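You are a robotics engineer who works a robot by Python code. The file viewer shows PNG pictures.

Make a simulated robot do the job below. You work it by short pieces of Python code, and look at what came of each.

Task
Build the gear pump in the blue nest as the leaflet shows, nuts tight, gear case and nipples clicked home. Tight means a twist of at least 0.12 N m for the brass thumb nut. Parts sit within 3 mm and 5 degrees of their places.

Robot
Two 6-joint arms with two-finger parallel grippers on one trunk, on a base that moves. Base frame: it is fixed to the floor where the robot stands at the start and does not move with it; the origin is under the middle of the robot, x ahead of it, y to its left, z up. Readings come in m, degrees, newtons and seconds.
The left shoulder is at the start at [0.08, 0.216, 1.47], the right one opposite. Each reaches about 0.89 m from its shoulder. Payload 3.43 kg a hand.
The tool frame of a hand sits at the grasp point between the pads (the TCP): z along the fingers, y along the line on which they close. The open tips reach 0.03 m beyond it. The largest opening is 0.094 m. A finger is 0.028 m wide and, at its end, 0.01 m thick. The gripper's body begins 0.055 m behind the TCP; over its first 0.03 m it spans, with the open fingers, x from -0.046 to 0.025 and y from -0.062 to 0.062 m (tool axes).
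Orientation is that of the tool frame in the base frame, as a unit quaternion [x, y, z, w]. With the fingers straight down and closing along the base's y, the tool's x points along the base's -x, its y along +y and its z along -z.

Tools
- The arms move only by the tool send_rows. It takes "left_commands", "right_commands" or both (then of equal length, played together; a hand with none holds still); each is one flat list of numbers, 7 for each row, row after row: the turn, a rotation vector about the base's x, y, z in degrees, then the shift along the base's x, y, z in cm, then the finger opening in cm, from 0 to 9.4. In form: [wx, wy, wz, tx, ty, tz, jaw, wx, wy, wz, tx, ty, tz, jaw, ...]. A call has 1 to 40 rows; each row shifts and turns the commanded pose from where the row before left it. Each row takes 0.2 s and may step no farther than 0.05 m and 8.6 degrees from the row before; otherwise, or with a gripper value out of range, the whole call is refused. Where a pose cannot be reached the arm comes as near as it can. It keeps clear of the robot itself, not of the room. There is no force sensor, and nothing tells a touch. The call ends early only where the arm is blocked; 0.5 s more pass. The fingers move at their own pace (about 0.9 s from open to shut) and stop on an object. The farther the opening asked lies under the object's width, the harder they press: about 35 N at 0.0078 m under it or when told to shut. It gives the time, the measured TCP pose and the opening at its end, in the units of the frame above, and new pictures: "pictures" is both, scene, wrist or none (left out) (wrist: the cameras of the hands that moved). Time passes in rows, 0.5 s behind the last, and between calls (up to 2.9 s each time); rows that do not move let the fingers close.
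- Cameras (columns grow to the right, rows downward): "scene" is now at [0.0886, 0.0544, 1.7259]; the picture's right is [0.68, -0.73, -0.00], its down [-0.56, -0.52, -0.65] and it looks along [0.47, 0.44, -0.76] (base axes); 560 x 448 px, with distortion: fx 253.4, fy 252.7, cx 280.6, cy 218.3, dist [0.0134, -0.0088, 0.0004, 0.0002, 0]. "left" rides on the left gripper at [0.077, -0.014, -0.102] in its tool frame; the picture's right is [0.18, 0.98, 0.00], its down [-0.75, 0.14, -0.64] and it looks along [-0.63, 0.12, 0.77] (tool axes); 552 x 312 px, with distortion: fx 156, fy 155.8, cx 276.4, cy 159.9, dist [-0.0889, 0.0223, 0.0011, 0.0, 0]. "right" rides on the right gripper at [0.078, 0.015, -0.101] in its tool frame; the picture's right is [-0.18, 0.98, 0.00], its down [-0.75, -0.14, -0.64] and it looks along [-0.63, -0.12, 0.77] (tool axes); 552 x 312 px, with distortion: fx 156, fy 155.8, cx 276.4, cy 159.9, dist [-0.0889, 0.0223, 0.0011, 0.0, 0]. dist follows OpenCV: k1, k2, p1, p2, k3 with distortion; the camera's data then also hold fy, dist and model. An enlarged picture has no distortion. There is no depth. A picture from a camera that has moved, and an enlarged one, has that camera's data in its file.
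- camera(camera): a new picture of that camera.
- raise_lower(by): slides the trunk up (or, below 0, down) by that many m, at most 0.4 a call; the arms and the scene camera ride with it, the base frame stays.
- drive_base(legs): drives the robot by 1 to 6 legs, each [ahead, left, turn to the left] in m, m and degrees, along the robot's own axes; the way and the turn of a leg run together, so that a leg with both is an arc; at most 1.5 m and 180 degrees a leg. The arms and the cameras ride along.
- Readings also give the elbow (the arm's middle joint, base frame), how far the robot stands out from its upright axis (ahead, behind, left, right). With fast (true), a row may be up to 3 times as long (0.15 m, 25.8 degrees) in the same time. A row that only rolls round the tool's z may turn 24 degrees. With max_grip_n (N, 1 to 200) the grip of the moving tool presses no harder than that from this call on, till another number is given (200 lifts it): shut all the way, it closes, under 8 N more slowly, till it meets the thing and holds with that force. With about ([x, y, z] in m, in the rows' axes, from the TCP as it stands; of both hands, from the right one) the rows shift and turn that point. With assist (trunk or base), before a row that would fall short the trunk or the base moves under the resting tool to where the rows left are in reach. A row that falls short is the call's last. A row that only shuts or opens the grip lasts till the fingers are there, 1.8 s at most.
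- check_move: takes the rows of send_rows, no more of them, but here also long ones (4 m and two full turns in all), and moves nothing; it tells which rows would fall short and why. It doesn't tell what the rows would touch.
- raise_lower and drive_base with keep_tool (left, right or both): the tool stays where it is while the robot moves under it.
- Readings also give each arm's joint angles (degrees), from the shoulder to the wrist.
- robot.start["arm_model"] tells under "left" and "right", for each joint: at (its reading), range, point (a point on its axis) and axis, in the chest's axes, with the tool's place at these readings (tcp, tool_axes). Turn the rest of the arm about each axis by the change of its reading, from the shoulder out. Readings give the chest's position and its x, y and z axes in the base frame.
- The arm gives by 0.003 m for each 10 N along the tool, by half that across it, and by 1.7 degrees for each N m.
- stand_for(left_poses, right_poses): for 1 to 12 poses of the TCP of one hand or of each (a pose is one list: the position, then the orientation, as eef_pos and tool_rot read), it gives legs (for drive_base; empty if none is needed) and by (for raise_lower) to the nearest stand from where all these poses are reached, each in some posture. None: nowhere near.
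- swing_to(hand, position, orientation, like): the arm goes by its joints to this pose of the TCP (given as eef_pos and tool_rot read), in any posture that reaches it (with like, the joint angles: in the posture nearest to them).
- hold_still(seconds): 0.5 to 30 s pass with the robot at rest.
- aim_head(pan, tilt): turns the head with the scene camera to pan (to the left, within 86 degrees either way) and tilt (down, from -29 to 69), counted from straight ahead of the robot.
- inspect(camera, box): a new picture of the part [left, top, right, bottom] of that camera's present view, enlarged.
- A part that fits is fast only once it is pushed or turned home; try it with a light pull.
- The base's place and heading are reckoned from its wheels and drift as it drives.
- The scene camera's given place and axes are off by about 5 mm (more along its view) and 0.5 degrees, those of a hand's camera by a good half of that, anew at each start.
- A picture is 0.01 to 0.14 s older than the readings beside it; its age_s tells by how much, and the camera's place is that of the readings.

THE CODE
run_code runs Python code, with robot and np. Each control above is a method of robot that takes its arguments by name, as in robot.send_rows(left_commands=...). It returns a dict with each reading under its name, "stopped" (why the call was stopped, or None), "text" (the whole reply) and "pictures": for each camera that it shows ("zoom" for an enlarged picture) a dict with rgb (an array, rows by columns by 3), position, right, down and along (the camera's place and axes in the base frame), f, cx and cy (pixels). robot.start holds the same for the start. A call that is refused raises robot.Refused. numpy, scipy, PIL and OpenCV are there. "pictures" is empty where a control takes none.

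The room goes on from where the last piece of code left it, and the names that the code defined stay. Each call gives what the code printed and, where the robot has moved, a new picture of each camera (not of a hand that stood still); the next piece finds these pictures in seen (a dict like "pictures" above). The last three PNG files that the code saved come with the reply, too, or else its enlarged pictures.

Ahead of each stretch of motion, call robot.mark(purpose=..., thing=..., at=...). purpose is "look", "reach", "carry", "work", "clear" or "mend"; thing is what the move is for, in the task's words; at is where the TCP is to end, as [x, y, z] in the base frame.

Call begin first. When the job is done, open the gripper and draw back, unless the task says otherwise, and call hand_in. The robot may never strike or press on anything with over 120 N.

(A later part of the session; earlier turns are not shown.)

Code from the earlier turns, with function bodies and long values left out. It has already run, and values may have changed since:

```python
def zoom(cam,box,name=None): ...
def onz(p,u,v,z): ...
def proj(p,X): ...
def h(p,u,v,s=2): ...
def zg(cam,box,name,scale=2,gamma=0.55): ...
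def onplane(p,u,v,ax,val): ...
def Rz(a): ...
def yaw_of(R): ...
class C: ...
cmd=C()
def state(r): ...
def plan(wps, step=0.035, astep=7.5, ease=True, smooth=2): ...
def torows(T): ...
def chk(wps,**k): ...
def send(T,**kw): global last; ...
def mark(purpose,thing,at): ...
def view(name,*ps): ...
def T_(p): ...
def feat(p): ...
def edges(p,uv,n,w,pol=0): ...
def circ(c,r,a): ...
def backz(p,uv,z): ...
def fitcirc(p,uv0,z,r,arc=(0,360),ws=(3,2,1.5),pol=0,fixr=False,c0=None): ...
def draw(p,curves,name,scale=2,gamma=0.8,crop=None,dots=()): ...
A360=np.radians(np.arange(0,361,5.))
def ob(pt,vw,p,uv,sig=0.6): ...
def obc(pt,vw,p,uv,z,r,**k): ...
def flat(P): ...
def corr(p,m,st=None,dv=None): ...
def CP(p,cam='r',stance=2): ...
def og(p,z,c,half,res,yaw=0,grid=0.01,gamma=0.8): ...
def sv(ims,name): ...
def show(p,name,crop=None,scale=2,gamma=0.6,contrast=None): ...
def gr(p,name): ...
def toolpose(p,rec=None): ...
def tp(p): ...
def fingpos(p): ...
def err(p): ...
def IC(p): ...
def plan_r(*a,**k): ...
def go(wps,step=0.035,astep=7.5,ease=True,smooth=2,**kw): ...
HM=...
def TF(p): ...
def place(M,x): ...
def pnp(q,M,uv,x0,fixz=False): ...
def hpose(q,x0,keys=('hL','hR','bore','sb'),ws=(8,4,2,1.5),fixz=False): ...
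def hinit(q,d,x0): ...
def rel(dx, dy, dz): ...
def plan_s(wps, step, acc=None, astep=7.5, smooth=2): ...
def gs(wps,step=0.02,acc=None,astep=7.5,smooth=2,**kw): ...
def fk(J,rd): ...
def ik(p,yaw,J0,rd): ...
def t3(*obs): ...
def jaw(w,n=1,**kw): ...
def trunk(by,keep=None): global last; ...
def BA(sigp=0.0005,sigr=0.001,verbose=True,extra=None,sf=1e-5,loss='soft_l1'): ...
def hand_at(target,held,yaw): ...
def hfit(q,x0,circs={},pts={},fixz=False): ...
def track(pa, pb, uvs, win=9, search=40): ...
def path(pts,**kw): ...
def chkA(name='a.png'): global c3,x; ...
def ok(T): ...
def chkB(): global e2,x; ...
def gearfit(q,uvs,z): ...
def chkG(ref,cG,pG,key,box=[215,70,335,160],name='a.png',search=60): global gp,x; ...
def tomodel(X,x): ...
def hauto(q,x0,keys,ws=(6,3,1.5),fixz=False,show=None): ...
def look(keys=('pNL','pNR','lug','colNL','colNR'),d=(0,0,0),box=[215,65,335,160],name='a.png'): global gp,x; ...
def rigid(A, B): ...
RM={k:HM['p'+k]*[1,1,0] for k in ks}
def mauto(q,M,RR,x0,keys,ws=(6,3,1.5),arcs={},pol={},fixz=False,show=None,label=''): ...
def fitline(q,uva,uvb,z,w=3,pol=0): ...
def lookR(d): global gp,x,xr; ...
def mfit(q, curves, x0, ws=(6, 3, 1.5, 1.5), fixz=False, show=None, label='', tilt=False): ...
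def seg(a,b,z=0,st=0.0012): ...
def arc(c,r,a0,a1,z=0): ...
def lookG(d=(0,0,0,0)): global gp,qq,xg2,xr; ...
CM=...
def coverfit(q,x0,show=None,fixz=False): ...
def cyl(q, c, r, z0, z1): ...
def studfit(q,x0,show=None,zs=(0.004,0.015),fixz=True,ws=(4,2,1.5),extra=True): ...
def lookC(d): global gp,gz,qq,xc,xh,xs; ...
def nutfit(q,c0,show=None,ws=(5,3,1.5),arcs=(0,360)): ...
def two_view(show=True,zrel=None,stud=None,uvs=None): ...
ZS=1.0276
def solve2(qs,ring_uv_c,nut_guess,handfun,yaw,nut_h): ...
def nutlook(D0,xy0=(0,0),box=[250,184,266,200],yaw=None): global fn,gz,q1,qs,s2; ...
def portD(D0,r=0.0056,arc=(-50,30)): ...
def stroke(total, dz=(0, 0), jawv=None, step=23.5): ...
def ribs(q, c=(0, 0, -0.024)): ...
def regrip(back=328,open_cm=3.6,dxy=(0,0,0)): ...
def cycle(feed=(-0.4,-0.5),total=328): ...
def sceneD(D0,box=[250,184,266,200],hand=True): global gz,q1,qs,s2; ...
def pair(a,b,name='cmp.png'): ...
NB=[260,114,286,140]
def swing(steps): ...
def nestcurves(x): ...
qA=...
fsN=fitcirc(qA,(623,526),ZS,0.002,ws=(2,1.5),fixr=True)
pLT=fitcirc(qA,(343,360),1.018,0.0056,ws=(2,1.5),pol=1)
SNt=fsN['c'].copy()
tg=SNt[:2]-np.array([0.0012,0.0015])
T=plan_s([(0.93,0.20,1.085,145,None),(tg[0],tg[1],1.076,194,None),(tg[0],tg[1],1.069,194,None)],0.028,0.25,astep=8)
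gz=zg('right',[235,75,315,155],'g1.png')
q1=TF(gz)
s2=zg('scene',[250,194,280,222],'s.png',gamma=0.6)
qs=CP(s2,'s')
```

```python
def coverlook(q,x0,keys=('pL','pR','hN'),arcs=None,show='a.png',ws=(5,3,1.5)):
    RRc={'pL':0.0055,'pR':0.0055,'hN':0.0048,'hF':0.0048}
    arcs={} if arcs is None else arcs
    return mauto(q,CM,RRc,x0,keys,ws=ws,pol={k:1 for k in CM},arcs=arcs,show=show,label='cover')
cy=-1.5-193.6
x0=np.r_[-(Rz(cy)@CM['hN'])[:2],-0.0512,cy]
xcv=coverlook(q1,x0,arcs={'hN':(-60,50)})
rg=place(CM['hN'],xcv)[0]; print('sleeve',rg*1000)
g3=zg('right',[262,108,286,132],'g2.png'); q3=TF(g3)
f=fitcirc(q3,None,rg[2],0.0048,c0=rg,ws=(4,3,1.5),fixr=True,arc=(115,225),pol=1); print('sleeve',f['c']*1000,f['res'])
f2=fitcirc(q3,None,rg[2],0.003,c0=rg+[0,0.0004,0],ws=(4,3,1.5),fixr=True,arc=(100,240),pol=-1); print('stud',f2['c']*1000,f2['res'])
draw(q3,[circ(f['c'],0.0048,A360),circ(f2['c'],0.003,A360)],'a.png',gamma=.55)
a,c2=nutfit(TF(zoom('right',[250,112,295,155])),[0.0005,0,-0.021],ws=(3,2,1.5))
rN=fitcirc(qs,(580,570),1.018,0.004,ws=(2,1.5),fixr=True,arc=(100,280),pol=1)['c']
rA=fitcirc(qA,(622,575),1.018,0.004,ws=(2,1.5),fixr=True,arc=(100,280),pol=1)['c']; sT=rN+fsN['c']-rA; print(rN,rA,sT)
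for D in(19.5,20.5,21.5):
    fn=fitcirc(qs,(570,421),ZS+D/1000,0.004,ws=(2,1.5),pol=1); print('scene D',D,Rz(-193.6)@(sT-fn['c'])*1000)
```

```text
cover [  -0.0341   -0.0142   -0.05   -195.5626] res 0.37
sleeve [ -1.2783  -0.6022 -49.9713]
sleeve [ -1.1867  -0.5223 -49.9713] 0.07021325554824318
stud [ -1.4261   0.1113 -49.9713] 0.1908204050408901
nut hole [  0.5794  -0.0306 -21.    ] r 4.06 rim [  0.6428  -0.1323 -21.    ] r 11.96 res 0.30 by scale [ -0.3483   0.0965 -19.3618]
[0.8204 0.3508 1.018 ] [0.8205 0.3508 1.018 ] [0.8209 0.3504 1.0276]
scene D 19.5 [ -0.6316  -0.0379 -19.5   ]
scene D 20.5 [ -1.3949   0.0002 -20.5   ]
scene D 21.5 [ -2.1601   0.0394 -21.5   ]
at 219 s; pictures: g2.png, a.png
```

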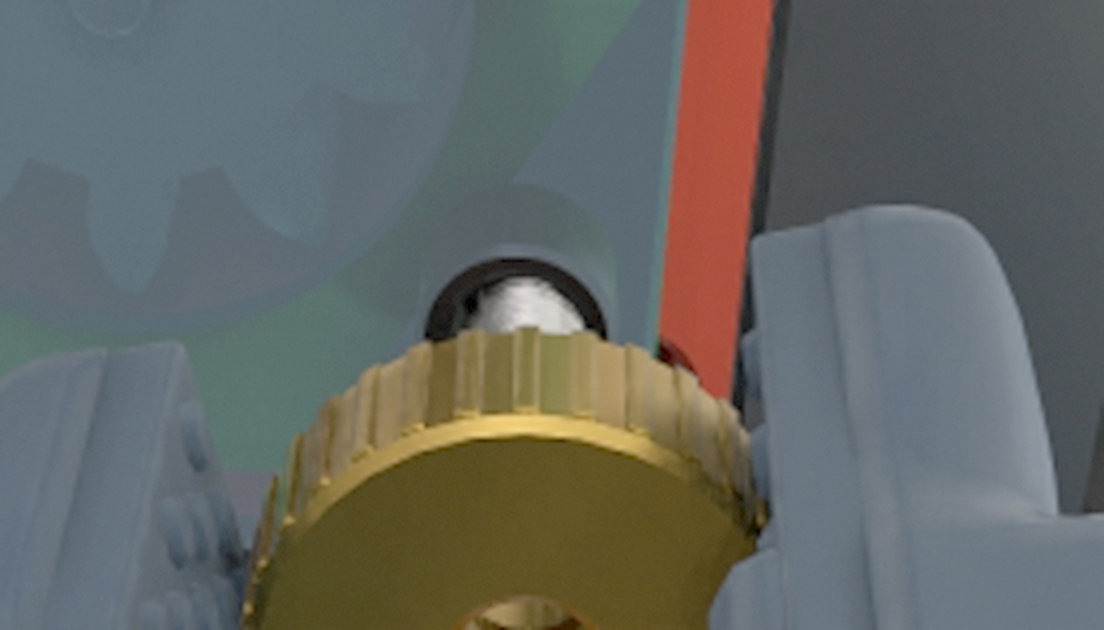

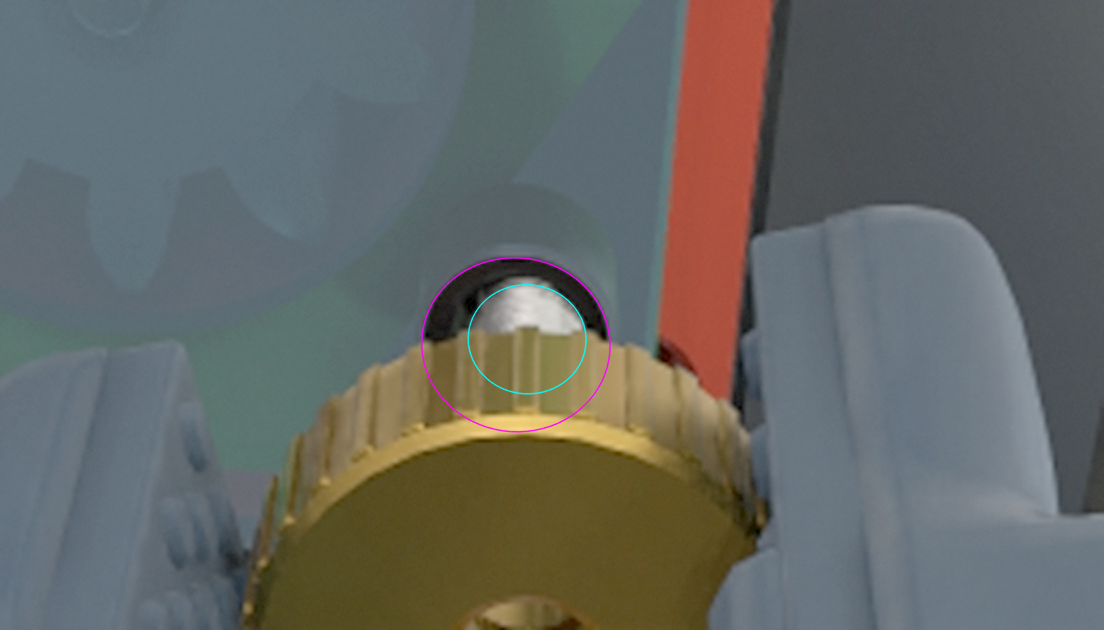

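```python
def lookN(d,ring=True):
    global xcv,q1,qs,gz,s2
    gz=zg('right',[235,75,315,155],'g1.png'); q1=TF(gz); print(tp(gz))
    s2=zg('scene',[250,194,280,222],'s.png',gamma=0.6); qs=CP(s2,'s')
    xp=xcv-np.r_[np.array(d[:3])/1000,0]
    xcv=mauto(q1,CM,{'pL':0.0055,'pR':0.0055},xp,('pL','pR'),ws=(6,3,1.5),pol={k:1 for k in CM},fixz=True,label='cover')
    st_=place(CM['hN'],xcv)[0]+Rz(xcv[3]+195.56)@np.array([-0.0001,0.0006,0]); D=(-xcv[2]-0.021-0.0096)*1000
    print('hand: stud - nut',(st_[:2]-np.array([0.00055,-0.0001]))*1000,'at D %.1f'%D)
    for D_ in(D-1,D,D+1):
        fn=fitcirc(qs,None,ZS+D_/1000,0.004,c0=sT,ws=(8,4,1.5),pol=1); print('scene D %.1f'%D_,Rz(-cmd.yaw)@(sT-fn['c'])*1000,round(fn['res'],2))
path([(-1.2,0,-2),(-1.2,0,-4),(-1.2,0,-5.2)])
lookN((-1.2,0,-5.2+1.0))
```

```text
t=219.6 tcp [0.82   0.3507 1.0652] yaw -166.42 tilt(0.00,0.00) w=0.0238 J=[4.9, 26.1, 0.0, 84.5, -0.1, -110.6, -163.6] chest z 1.5022 | cmd [0.8209 0.3492 1.0638] yaw 194.00
tool(cam) [0.8209 0.3498 1.0639] yaw -166.35 tilt (-0.03,-0.10)
cover [  -0.0335   -0.0141   -0.0458 -195.3463] res 0.24
hand: stud - nut [-1.3692  0.2664] at D 15.2
scene D 14.2 [  0.6403   0.2729 -14.1713] 0.16
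scene D 15.2 [ -0.1204   0.3185 -15.1713] 0.15
scene D 16.2 [ -0.883    0.3598 -16.1713] 0.16
at 220 s; pictures: scene, right, g1.png, s.png
```

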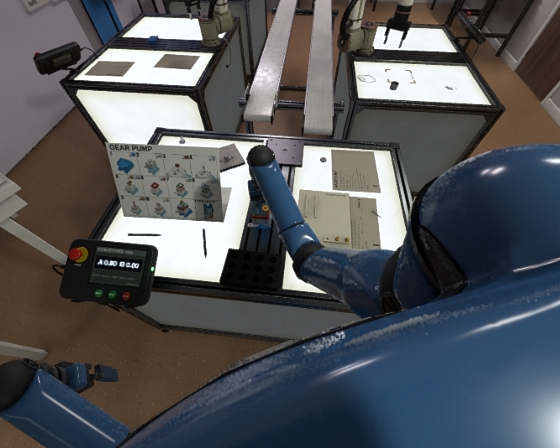

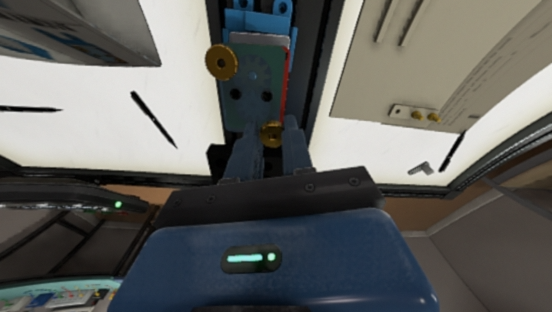

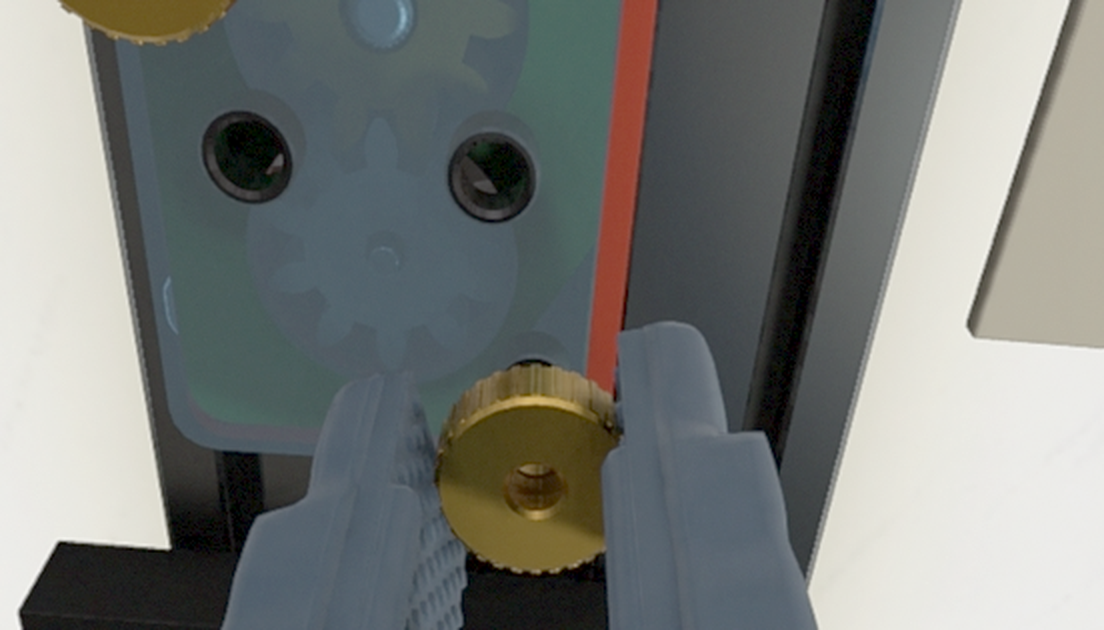

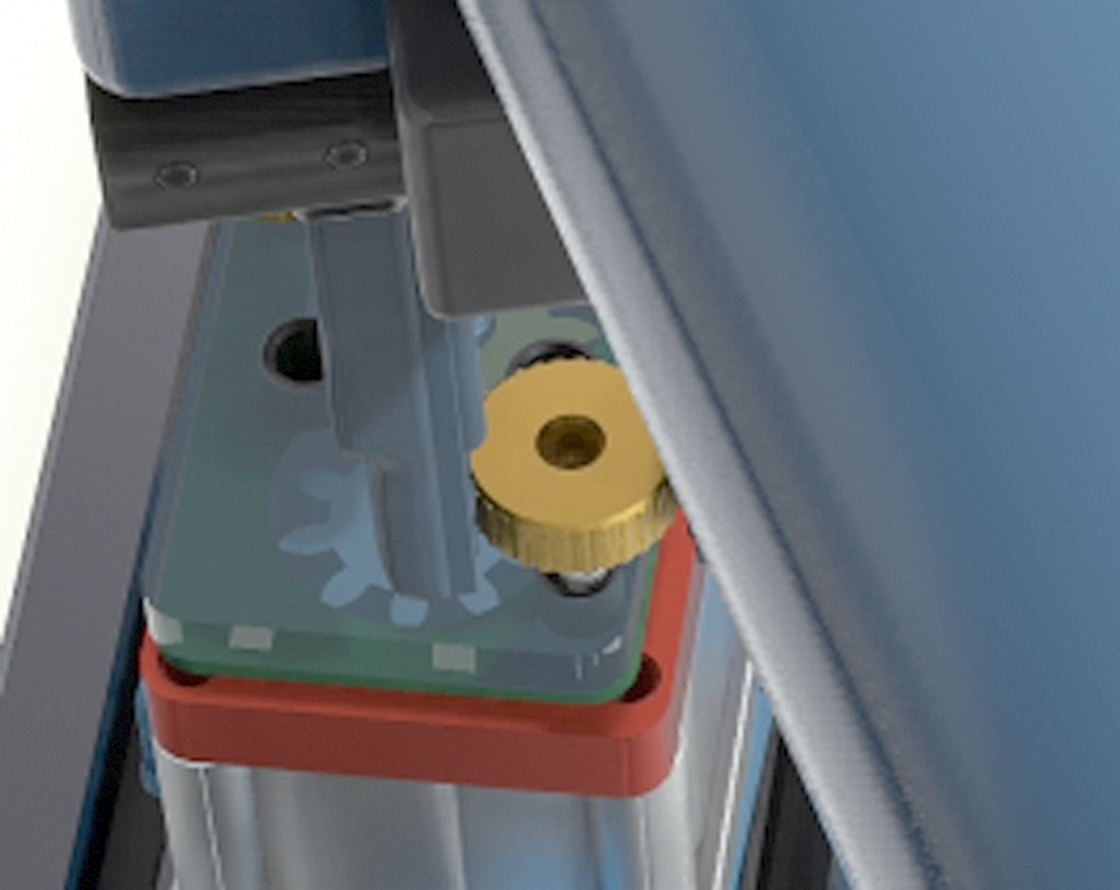

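```python
path([(-0.7,0.1,-1),(-0.7,0.1,-2.5),(-0.7,0.1,-4.5),(-0.7,0.1,-6.5),(-0.7,0.1,-8.3)])
lookN((-0.8,0.2,-7.5))
ref=zoom('right',NB)
```

```text
t=220.7 tcp [0.822  0.3509 1.0586] yaw -166.42 tilt(0.00,0.00) w=0.0238 J=[4.9, 26.0, 0.0, 83.3, -0.1, -109.3, -163.6] chest z 1.5023 | cmd [0.8216 0.3492 1.0555] yaw 194.00
tool(cam) [0.8208 0.3502 1.0571] yaw -166.32 tilt (-0.02,-0.18)
cover [  -0.0326   -0.0142   -0.0383 -195.4484] res 0.27
hand: stud - nut [-0.4445  0.1934] at D 7.7
scene D 6.7 [ 1.6703  0.1788 -6.6713] 0.1
scene D 7.7 [ 0.9158  0.2213 -7.6713] 0.1
scene D 8.7 [ 0.1582  0.2634 -8.6713] 0.13
at 221 s; pictures: scene, right, g1.png, s.png
```

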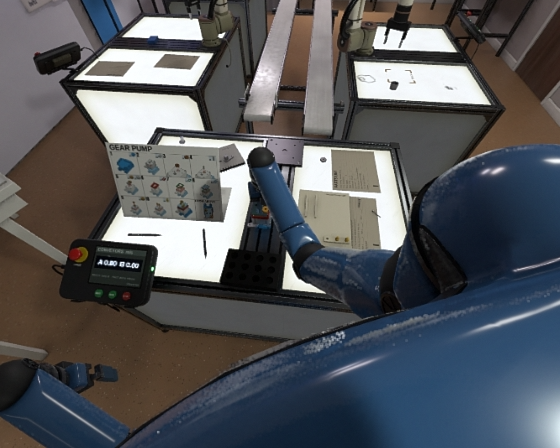

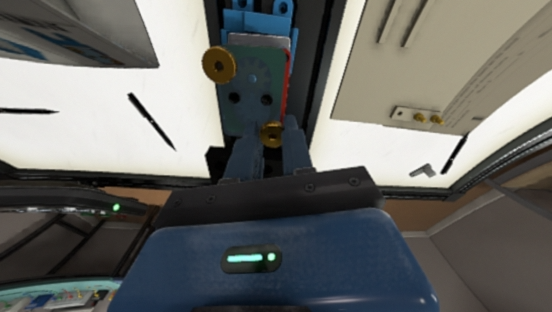

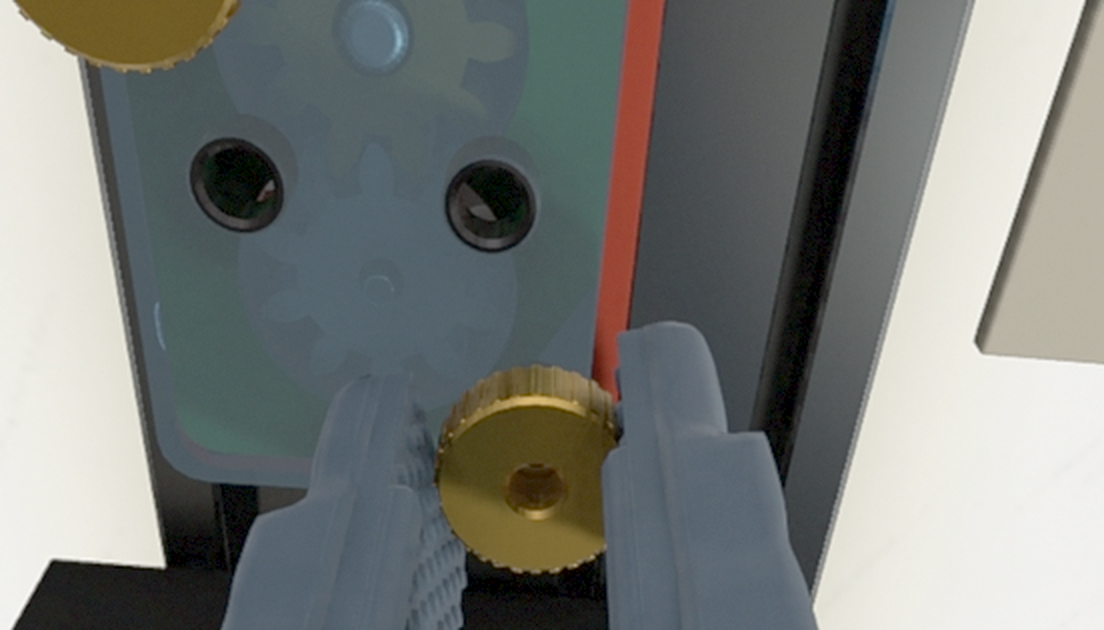

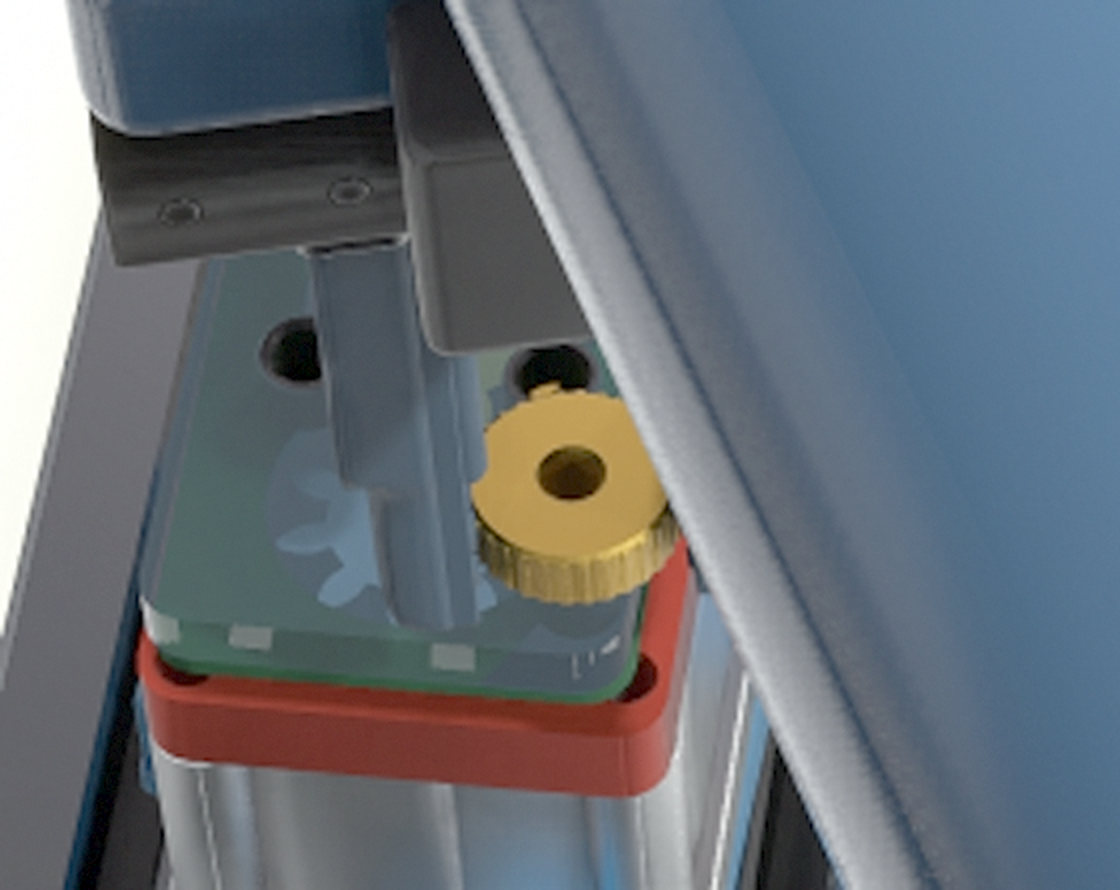

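```python
def cycle(feed=(-0.4,-0.5),total=328,dxy=(0,0,0)):
    p0=(cmd.p.copy(),cmd.yaw,cmd.jaw)
    A=stroke(-total,feed)
    cmd.p=A[-1,:3].copy(); cmd.yaw=A[-1,3]
    B=regrip(total,dxy=dxy); cmd.p,cmd.yaw,cmd.jaw=p0
    return np.vstack([A,B[1:]])
def portsS(q,c0):
    return fitcirc(q,None,1.018,0.0054,c0=c0,ws=(4,2,1.5),pol=1,fixr=True,arc=(0,190))
def sceneDN(D0,first=False):
    global qs,s2,pL0
    s2=zg('scene',[250,194,280,222],'s.png',gamma=0.6); qs=CP(s2,'s')
    f=portsS(qs,pLT['c'])
    if first: pL0=f['c']
    sh=f['c']-pL0; s_=sT+sh
    fn=fitcirc(qs,None,ZS+D0/1000,0.004,c0=s_,ws=(5,3,1.5),pol=1)
    d=s_[:2]-qs['position'][:2]; L=np.linalg.norm(d); d/=L; e=(fn['c']-s_)[:2]
    D=D0+1000*(e@d)*(qs['position'][2]-ZS)/L
    print('port moved',sh[:2]*1000,round(f['res'],2),'D %.2f'%D,'side %.2f'%(1000*(e[0]*d[1]-e[1]*d[0])),'res %.2f'%fn['res']); return D
D=sceneDN(9,first=True)
mark('work','second brass thumb nut',[cmd.p[0],cmd.p[1],cmd.p[2]-0.003])
T=cycle((-0.3,-0.4),dxy=(0,0,1.5)); print(len(T),ok(T))
send(T); D=sceneDN(D-0.9)
gz=zg('right',[235,75,315,155],'g1.png'); q1=TF(gz)
```

```text
port moved [0. 0.] 0.28 D 8.86 side -0.27 res 0.09
35 True
t=229.2 tcp [0.8225 0.3516 1.0568] yaw -166.06 tilt(0.00,0.00) w=0.0241 J=[5.0, 26.0, 0.0, 83.3, 0.0, -109.3, -163.9] chest z 1.5022 | cmd [0.8216 0.3492 1.0563] yaw 194.00
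port moved [-0.0253 -0.2125] 0.24 D 7.99 side -0.22 res 0.04
at 229 s; pictures: scene, s.png, g1.png
```

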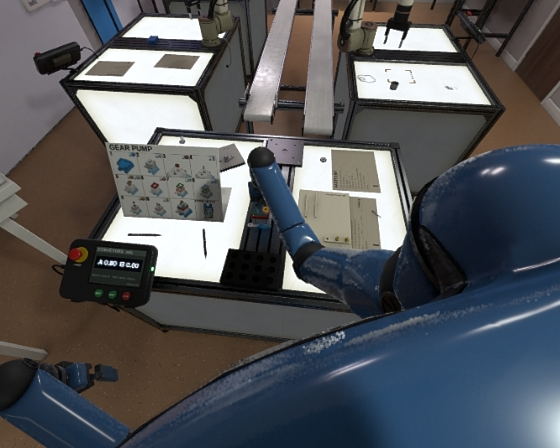

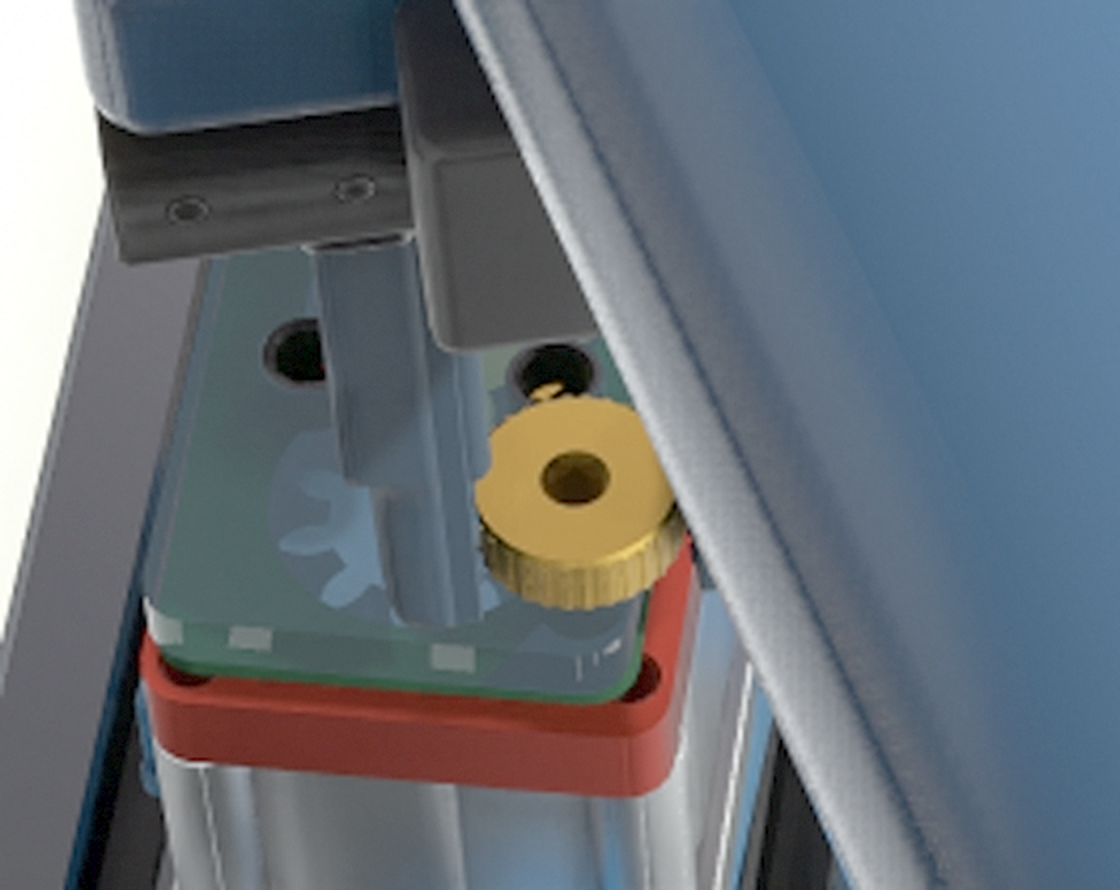

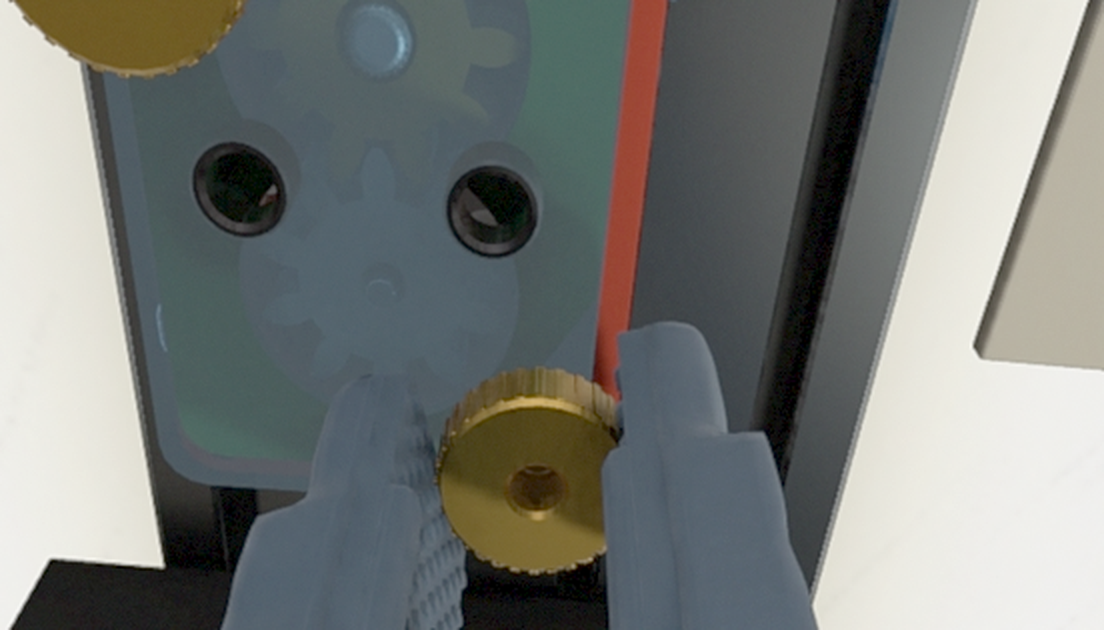

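```python
send(cycle(dxy=(-0.6,-0.15,0))); D=sceneDN(D-0.9)
send(cycle()); D=sceneDN(D-0.9)
gz=zg('right',[235,75,315,155],'g1.png'); q1=TF(gz)
```

```text
t=237.7 tcp [0.8216 0.3506 1.0559] yaw -166.27 tilt(-0.24,-0.09) w=0.0241 J=[5.0, 25.9, 0.0, 83.3, 0.1, -109.3, -163.7] chest z 1.5022 | cmd [0.821  0.3491 1.0554] yaw 194.00
port moved [ 0.2649 -0.224 ] 0.27 D 6.80 side -0.46 res 0.11
t=246.2 tcp [0.8204 0.352  1.0549] yaw -166.27 tilt(-0.14,-0.22) w=0.0242 J=[4.9, 25.8, 0.0, 83.2, -0.2, -109.2, -163.8] chest z 1.5023 | cmd [0.821  0.3491 1.0545] yaw 194.00
port moved [ 0.2681 -0.1784] 0.2 D 5.89 side -0.50 res 0.08
at 246 s; pictures: scene, s.png, g1.png
```

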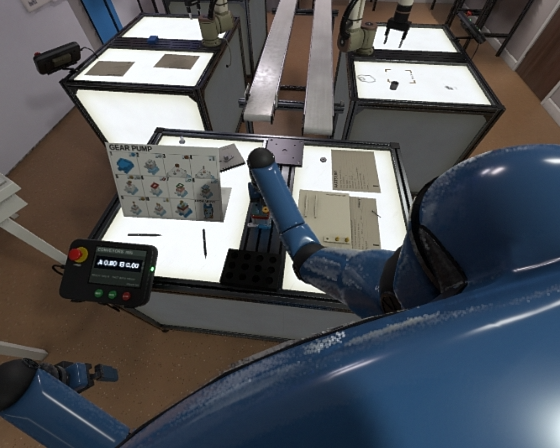

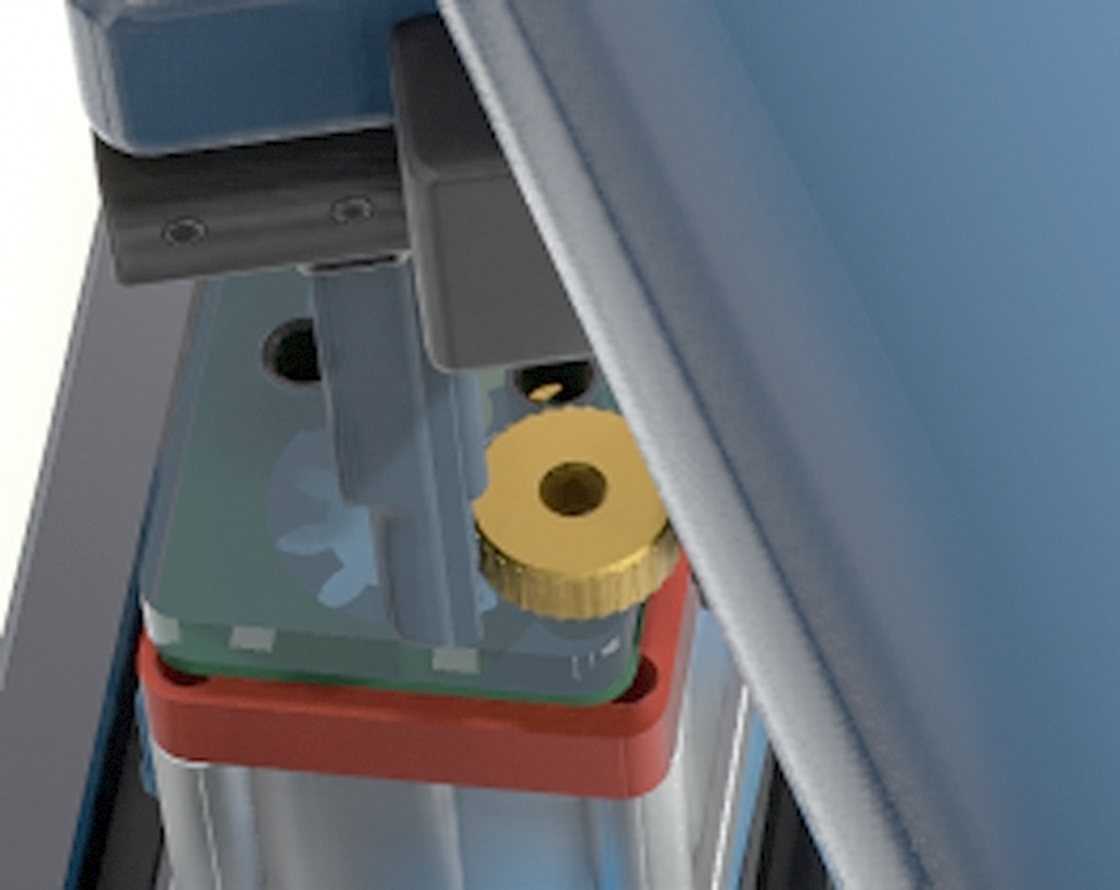

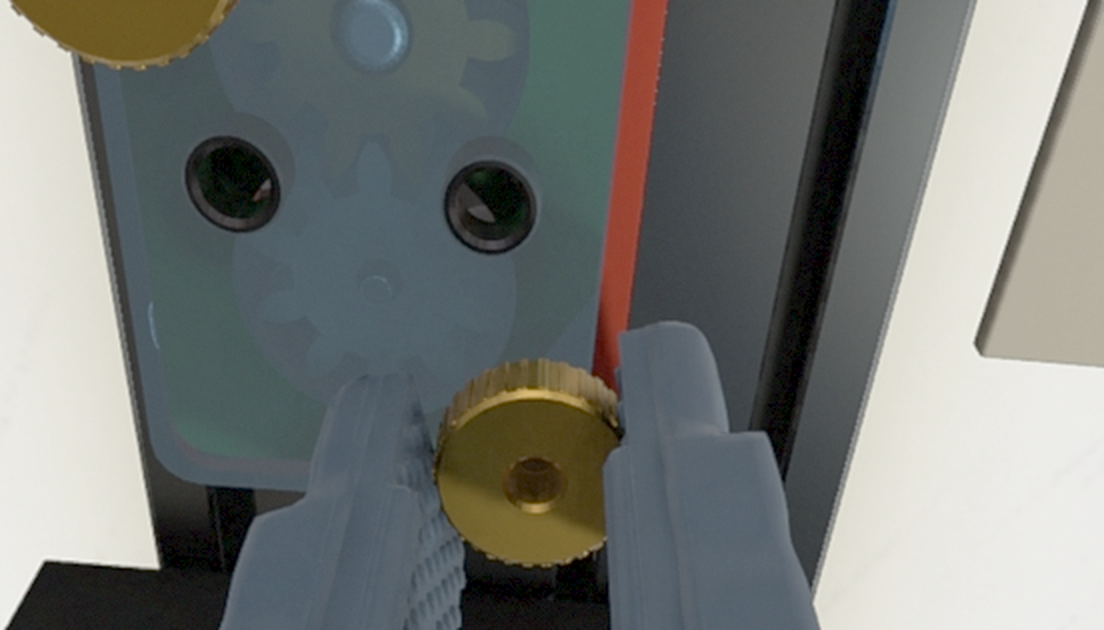

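```python
send(cycle()); D=sceneDN(D-0.9)
gz=zg('right',[235,75,315,155],'g1.png'); q1=TF(gz)
xcv=mauto(q1,CM,{'pL':0.0055,'pR':0.0055},np.r_[xcv[:2],-0.0365,xcv[3]],('pL','pR'),ws=(6,3,1.5),pol={k:1 for k in CM},label='cover')
```

```text
t=254.7 tcp [0.8202 0.3505 1.0539] yaw -166.42 tilt(-0.01,-0.11) w=0.0241 J=[5.0, 25.6, 0.0, 83.4, -0.1, -109.0, -163.8] chest z 1.5010 | cmd [0.821  0.3491 1.0536] yaw 194.00
port moved [ 0.2351 -0.182 ] 0.14 D 5.12 side -0.32 res 0.12
cover [  -0.0334   -0.0142   -0.0361 -195.7383] res 0.00
at 255 s; pictures: scene, s.png, g1.png
```

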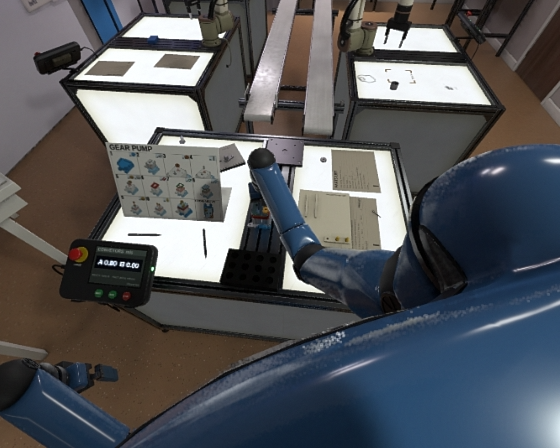

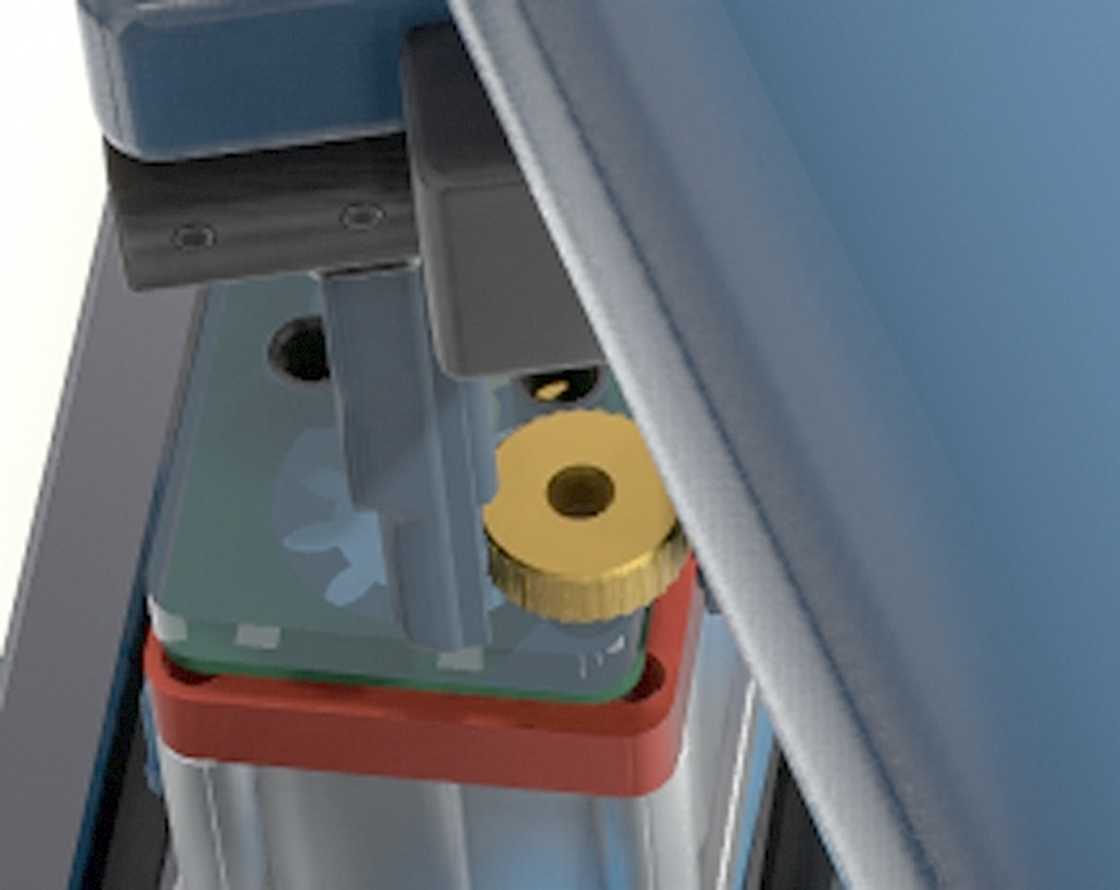

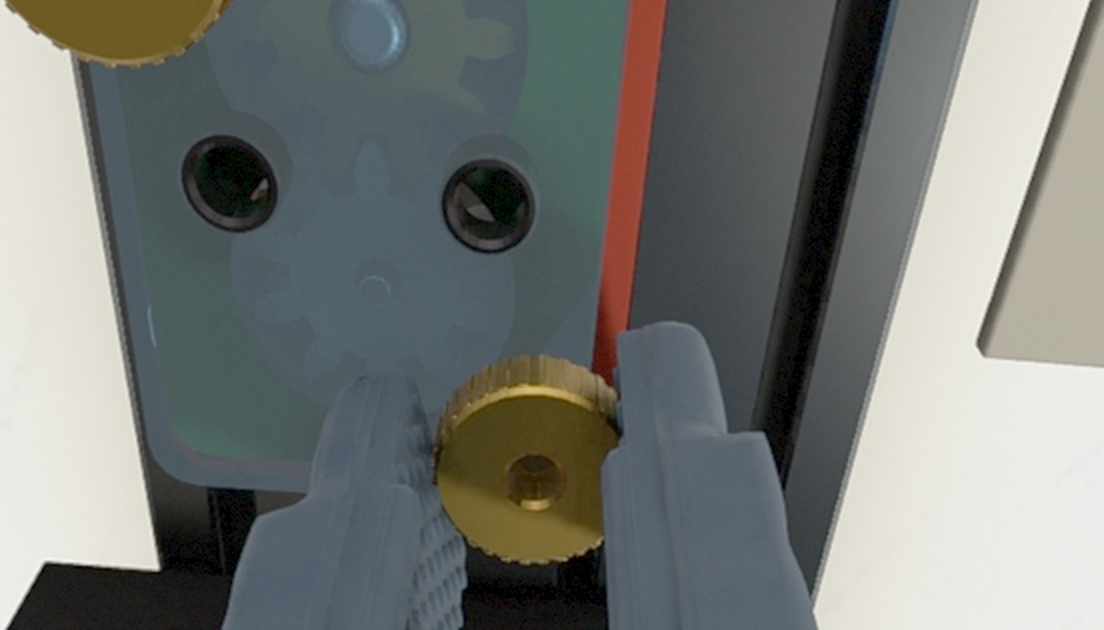

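```python
def lugpos(show=None):
    global sL
    sL=zg('scene',[240,200,284,234],'s.png',gamma=0.6); q=CP(sL,'s')
    f=fitcirc(q,None,0.9546,0.0027,c0=lug0,ws=(8,4,2,1.5),pol=1,fixr=True)
    v=f['c'][:2]-sT[:2]; return f['c'],np.degrees(np.arctan2(v[1],v[0])),f['res']
lug0=np.r_[sT[:2]+Rz(-1.7)[:2,:2]@(HM['lug'][:2]-RM['sN'][:2]),0.9546]
lug0,a0,res=lugpos(); print(lug0,a0,res)
ref=zoom('right',NB)
send(stroke(-92,(-0.2,-0.1),step=16))
now=zoom('right',NB); pair(ref,now); c,a,res=lugpos(); print('pump turned',a-a0,(c-lug0)*1000,res)
```

```text
[0.8025 0.4132 0.9546] 106.2454861010002 0.21856405763642964
t=256.5 tcp [0.8205 0.3507 1.0537] yaw 101.81 tilt(-0.16,0.02) w=0.0241 J=[5.1, 25.8, 0.0, 83.1, 0.1, -108.9, -71.9] chest z 1.5010 | cmd [0.821  0.3491 1.0533] yaw 102.00
pump turned 0.20179702965036483 [-0.1733 -0.2273  0.    ] 0.23082792813999597
at 256 s; pictures: scene, right, cmp.png, s.png
```

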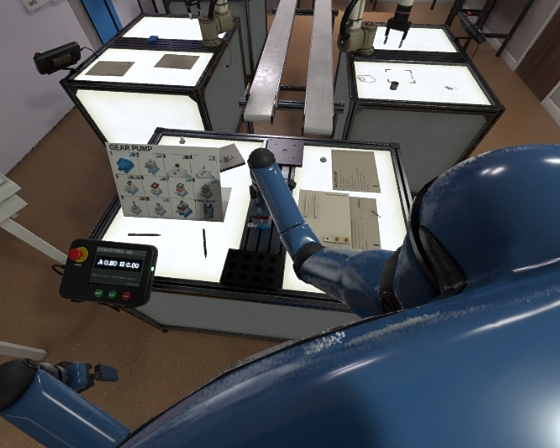

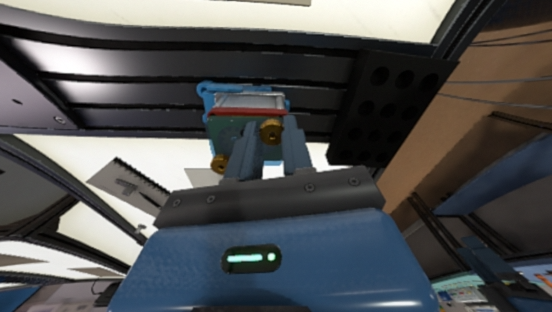

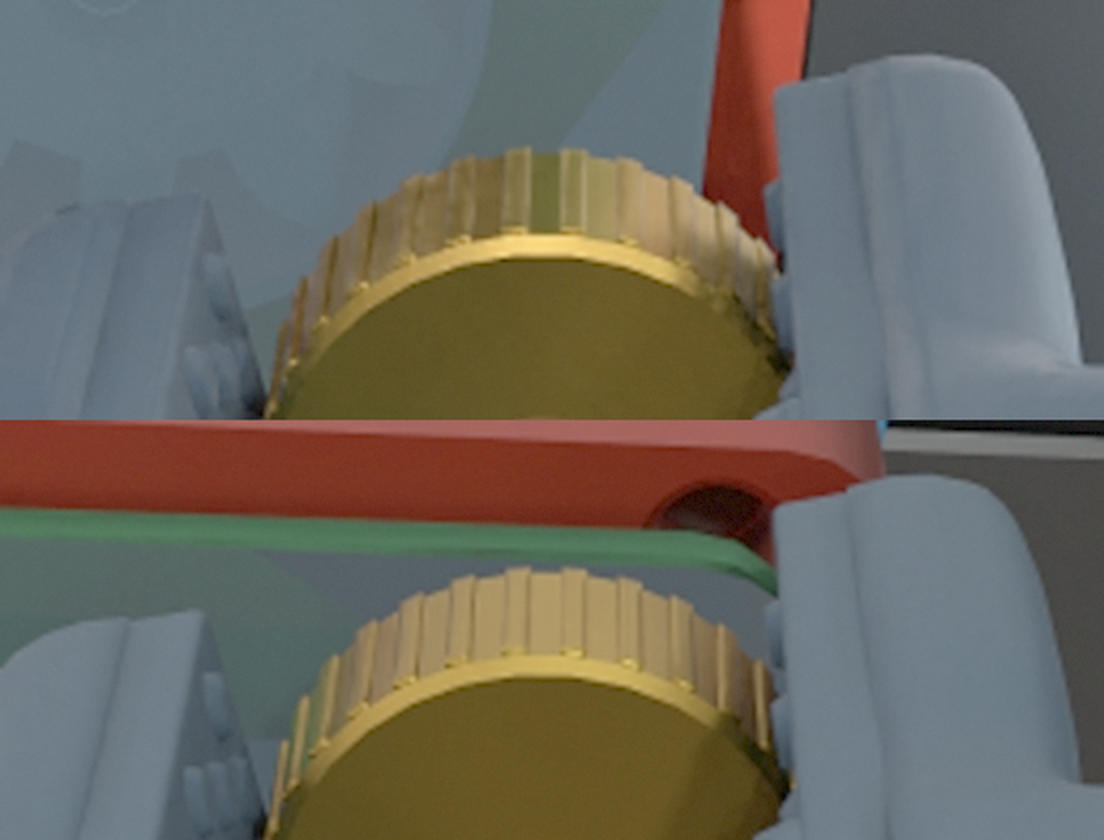

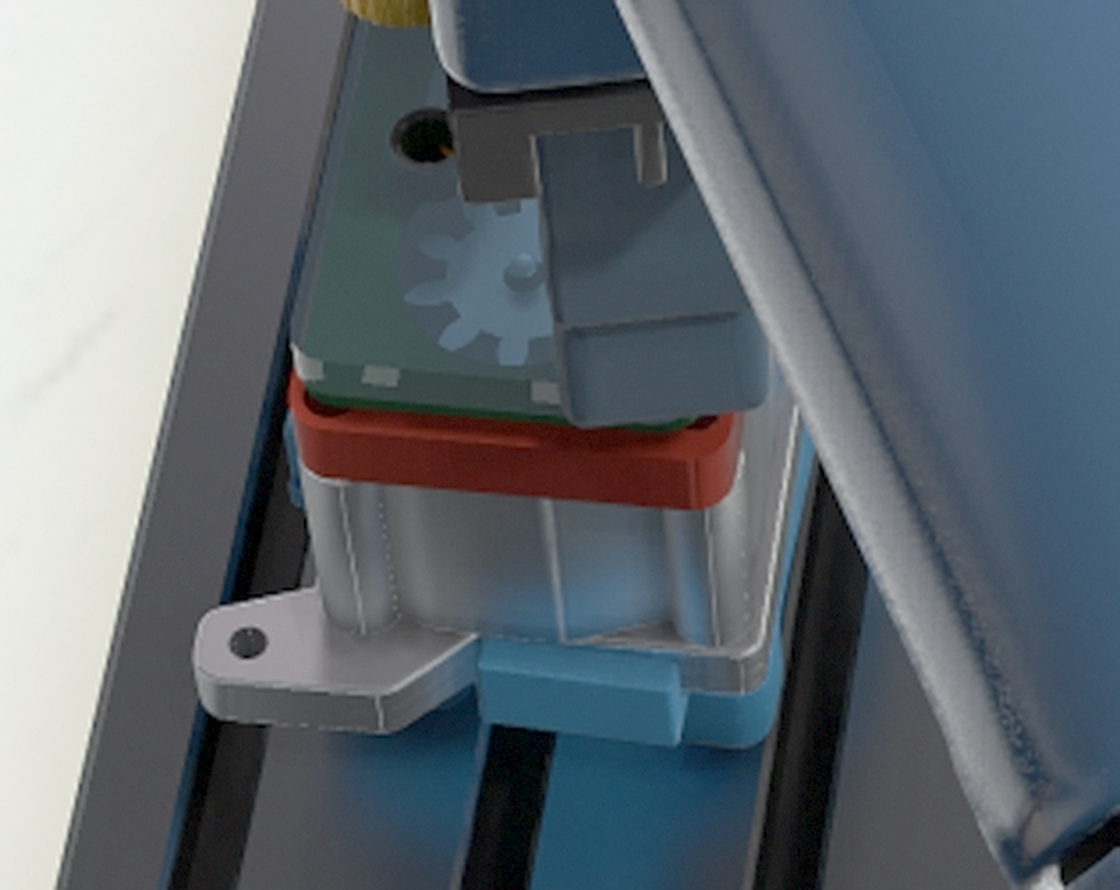

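```python
from scipy.ndimage import map_coordinates, gaussian_filter1d
def ribphase(p,c):
    q=TF(p); g=q['rgb'].astype(float).sum(2); th=np.arange(135,203,0.25); pr=[]
    for dz in np.linspace(0.002,0.006,6):
        uv=proj(q,circ(np.array(c)-[0,0,dz],0.0126,np.radians(th))); pr.append(map_coordinates(g,[uv[:,1],uv[:,0]],order=1))
    pr=np.mean(pr,0); e=np.abs(np.gradient(gaussian_filter1d(pr,1.0))); e=e/(gaussian_filter1d(e,25)+1e-6)
    z=((e-e.mean())*np.hanning(len(e))*np.exp(-1j*32*np.radians(th))).sum()
    return -np.degrees(np.angle(z))/32, abs(z)/len(e)
cN,_=nutfit(TF(zoom('right',[250,112,295,155])),[-0.0005,0,-0.0215],ws=(4,2,1.5))
ph0=ribphase(now,cN); print(ribphase(ref,cN),ph0)
wrap=lambda d:(d+5.625)%11.25-5.625
for i in range(5):
    path([(0,0,0,-8.5),(0,0,-0.05,-17)])
    prev=now; now=zoom('right',NB); c,a,res=lugpos(); ph=ribphase(now,cN)
    print('pump turned %.2f'%(a-a0),'knurl %.2f'%wrap(ph[0]-ph0[0]),'%.2f'%ph[1],round(res,2))
    if abs(a-a0)>0.8 or abs(wrap(ph[0]-ph0[0]))>1.2: break
    ph0=ph
pair(prev,now)
```

```text
nut hole [ -0.5619   0.0577 -21.5   ] r 4.08 rim [ -0.6203   0.0379 -21.5   ] r 11.79 res 0.13 by scale [ -0.5355   0.0182 -21.643 ]
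(np.float64(4.705372388931246), np.float64(0.13078550266956962)) (np.float64(3.7836002895372696), np.float64(0.17338119215745013))
t=257.2 tcp [0.8205 0.3507 1.0536] yaw 84.84 tilt(0.00,0.00) w=0.0241 J=[5.0, 25.8, 0.0, 83.0, 0.1, -108.9, -54.9] chest z 1.5015 | cmd [0.821  0.3491 1.0533] yaw 85.00
pump turned 0.29 knurl -0.42 0.27 0.27
t=257.9 tcp [0.8207 0.3508 1.0536] yaw 67.89 tilt(-0.11,-0.04) w=0.0241 J=[5.0, 25.8, 0.0, 83.0, 0.1, -108.9, -37.8] chest z 1.5015 | cmd [0.821  0.3491 1.0532] yaw 68.00
pump turned 0.27 knurl 0.09 0.25 0.28
t=258.7 tcp [0.8209 0.3508 1.0535] yaw 50.92 tilt(-0.14,0.09) w=0.0239 J=[5.1, 25.8, 0.0, 83.1, 0.1, -108.8, -21.0] chest z 1.5015 | cmd [0.821  0.3491 1.0532] yaw 51.00
pump turned 0.21 knurl 4.30 0.16 0.27
at 259 s; pictures: scene, right, s.png, cmp.png
```

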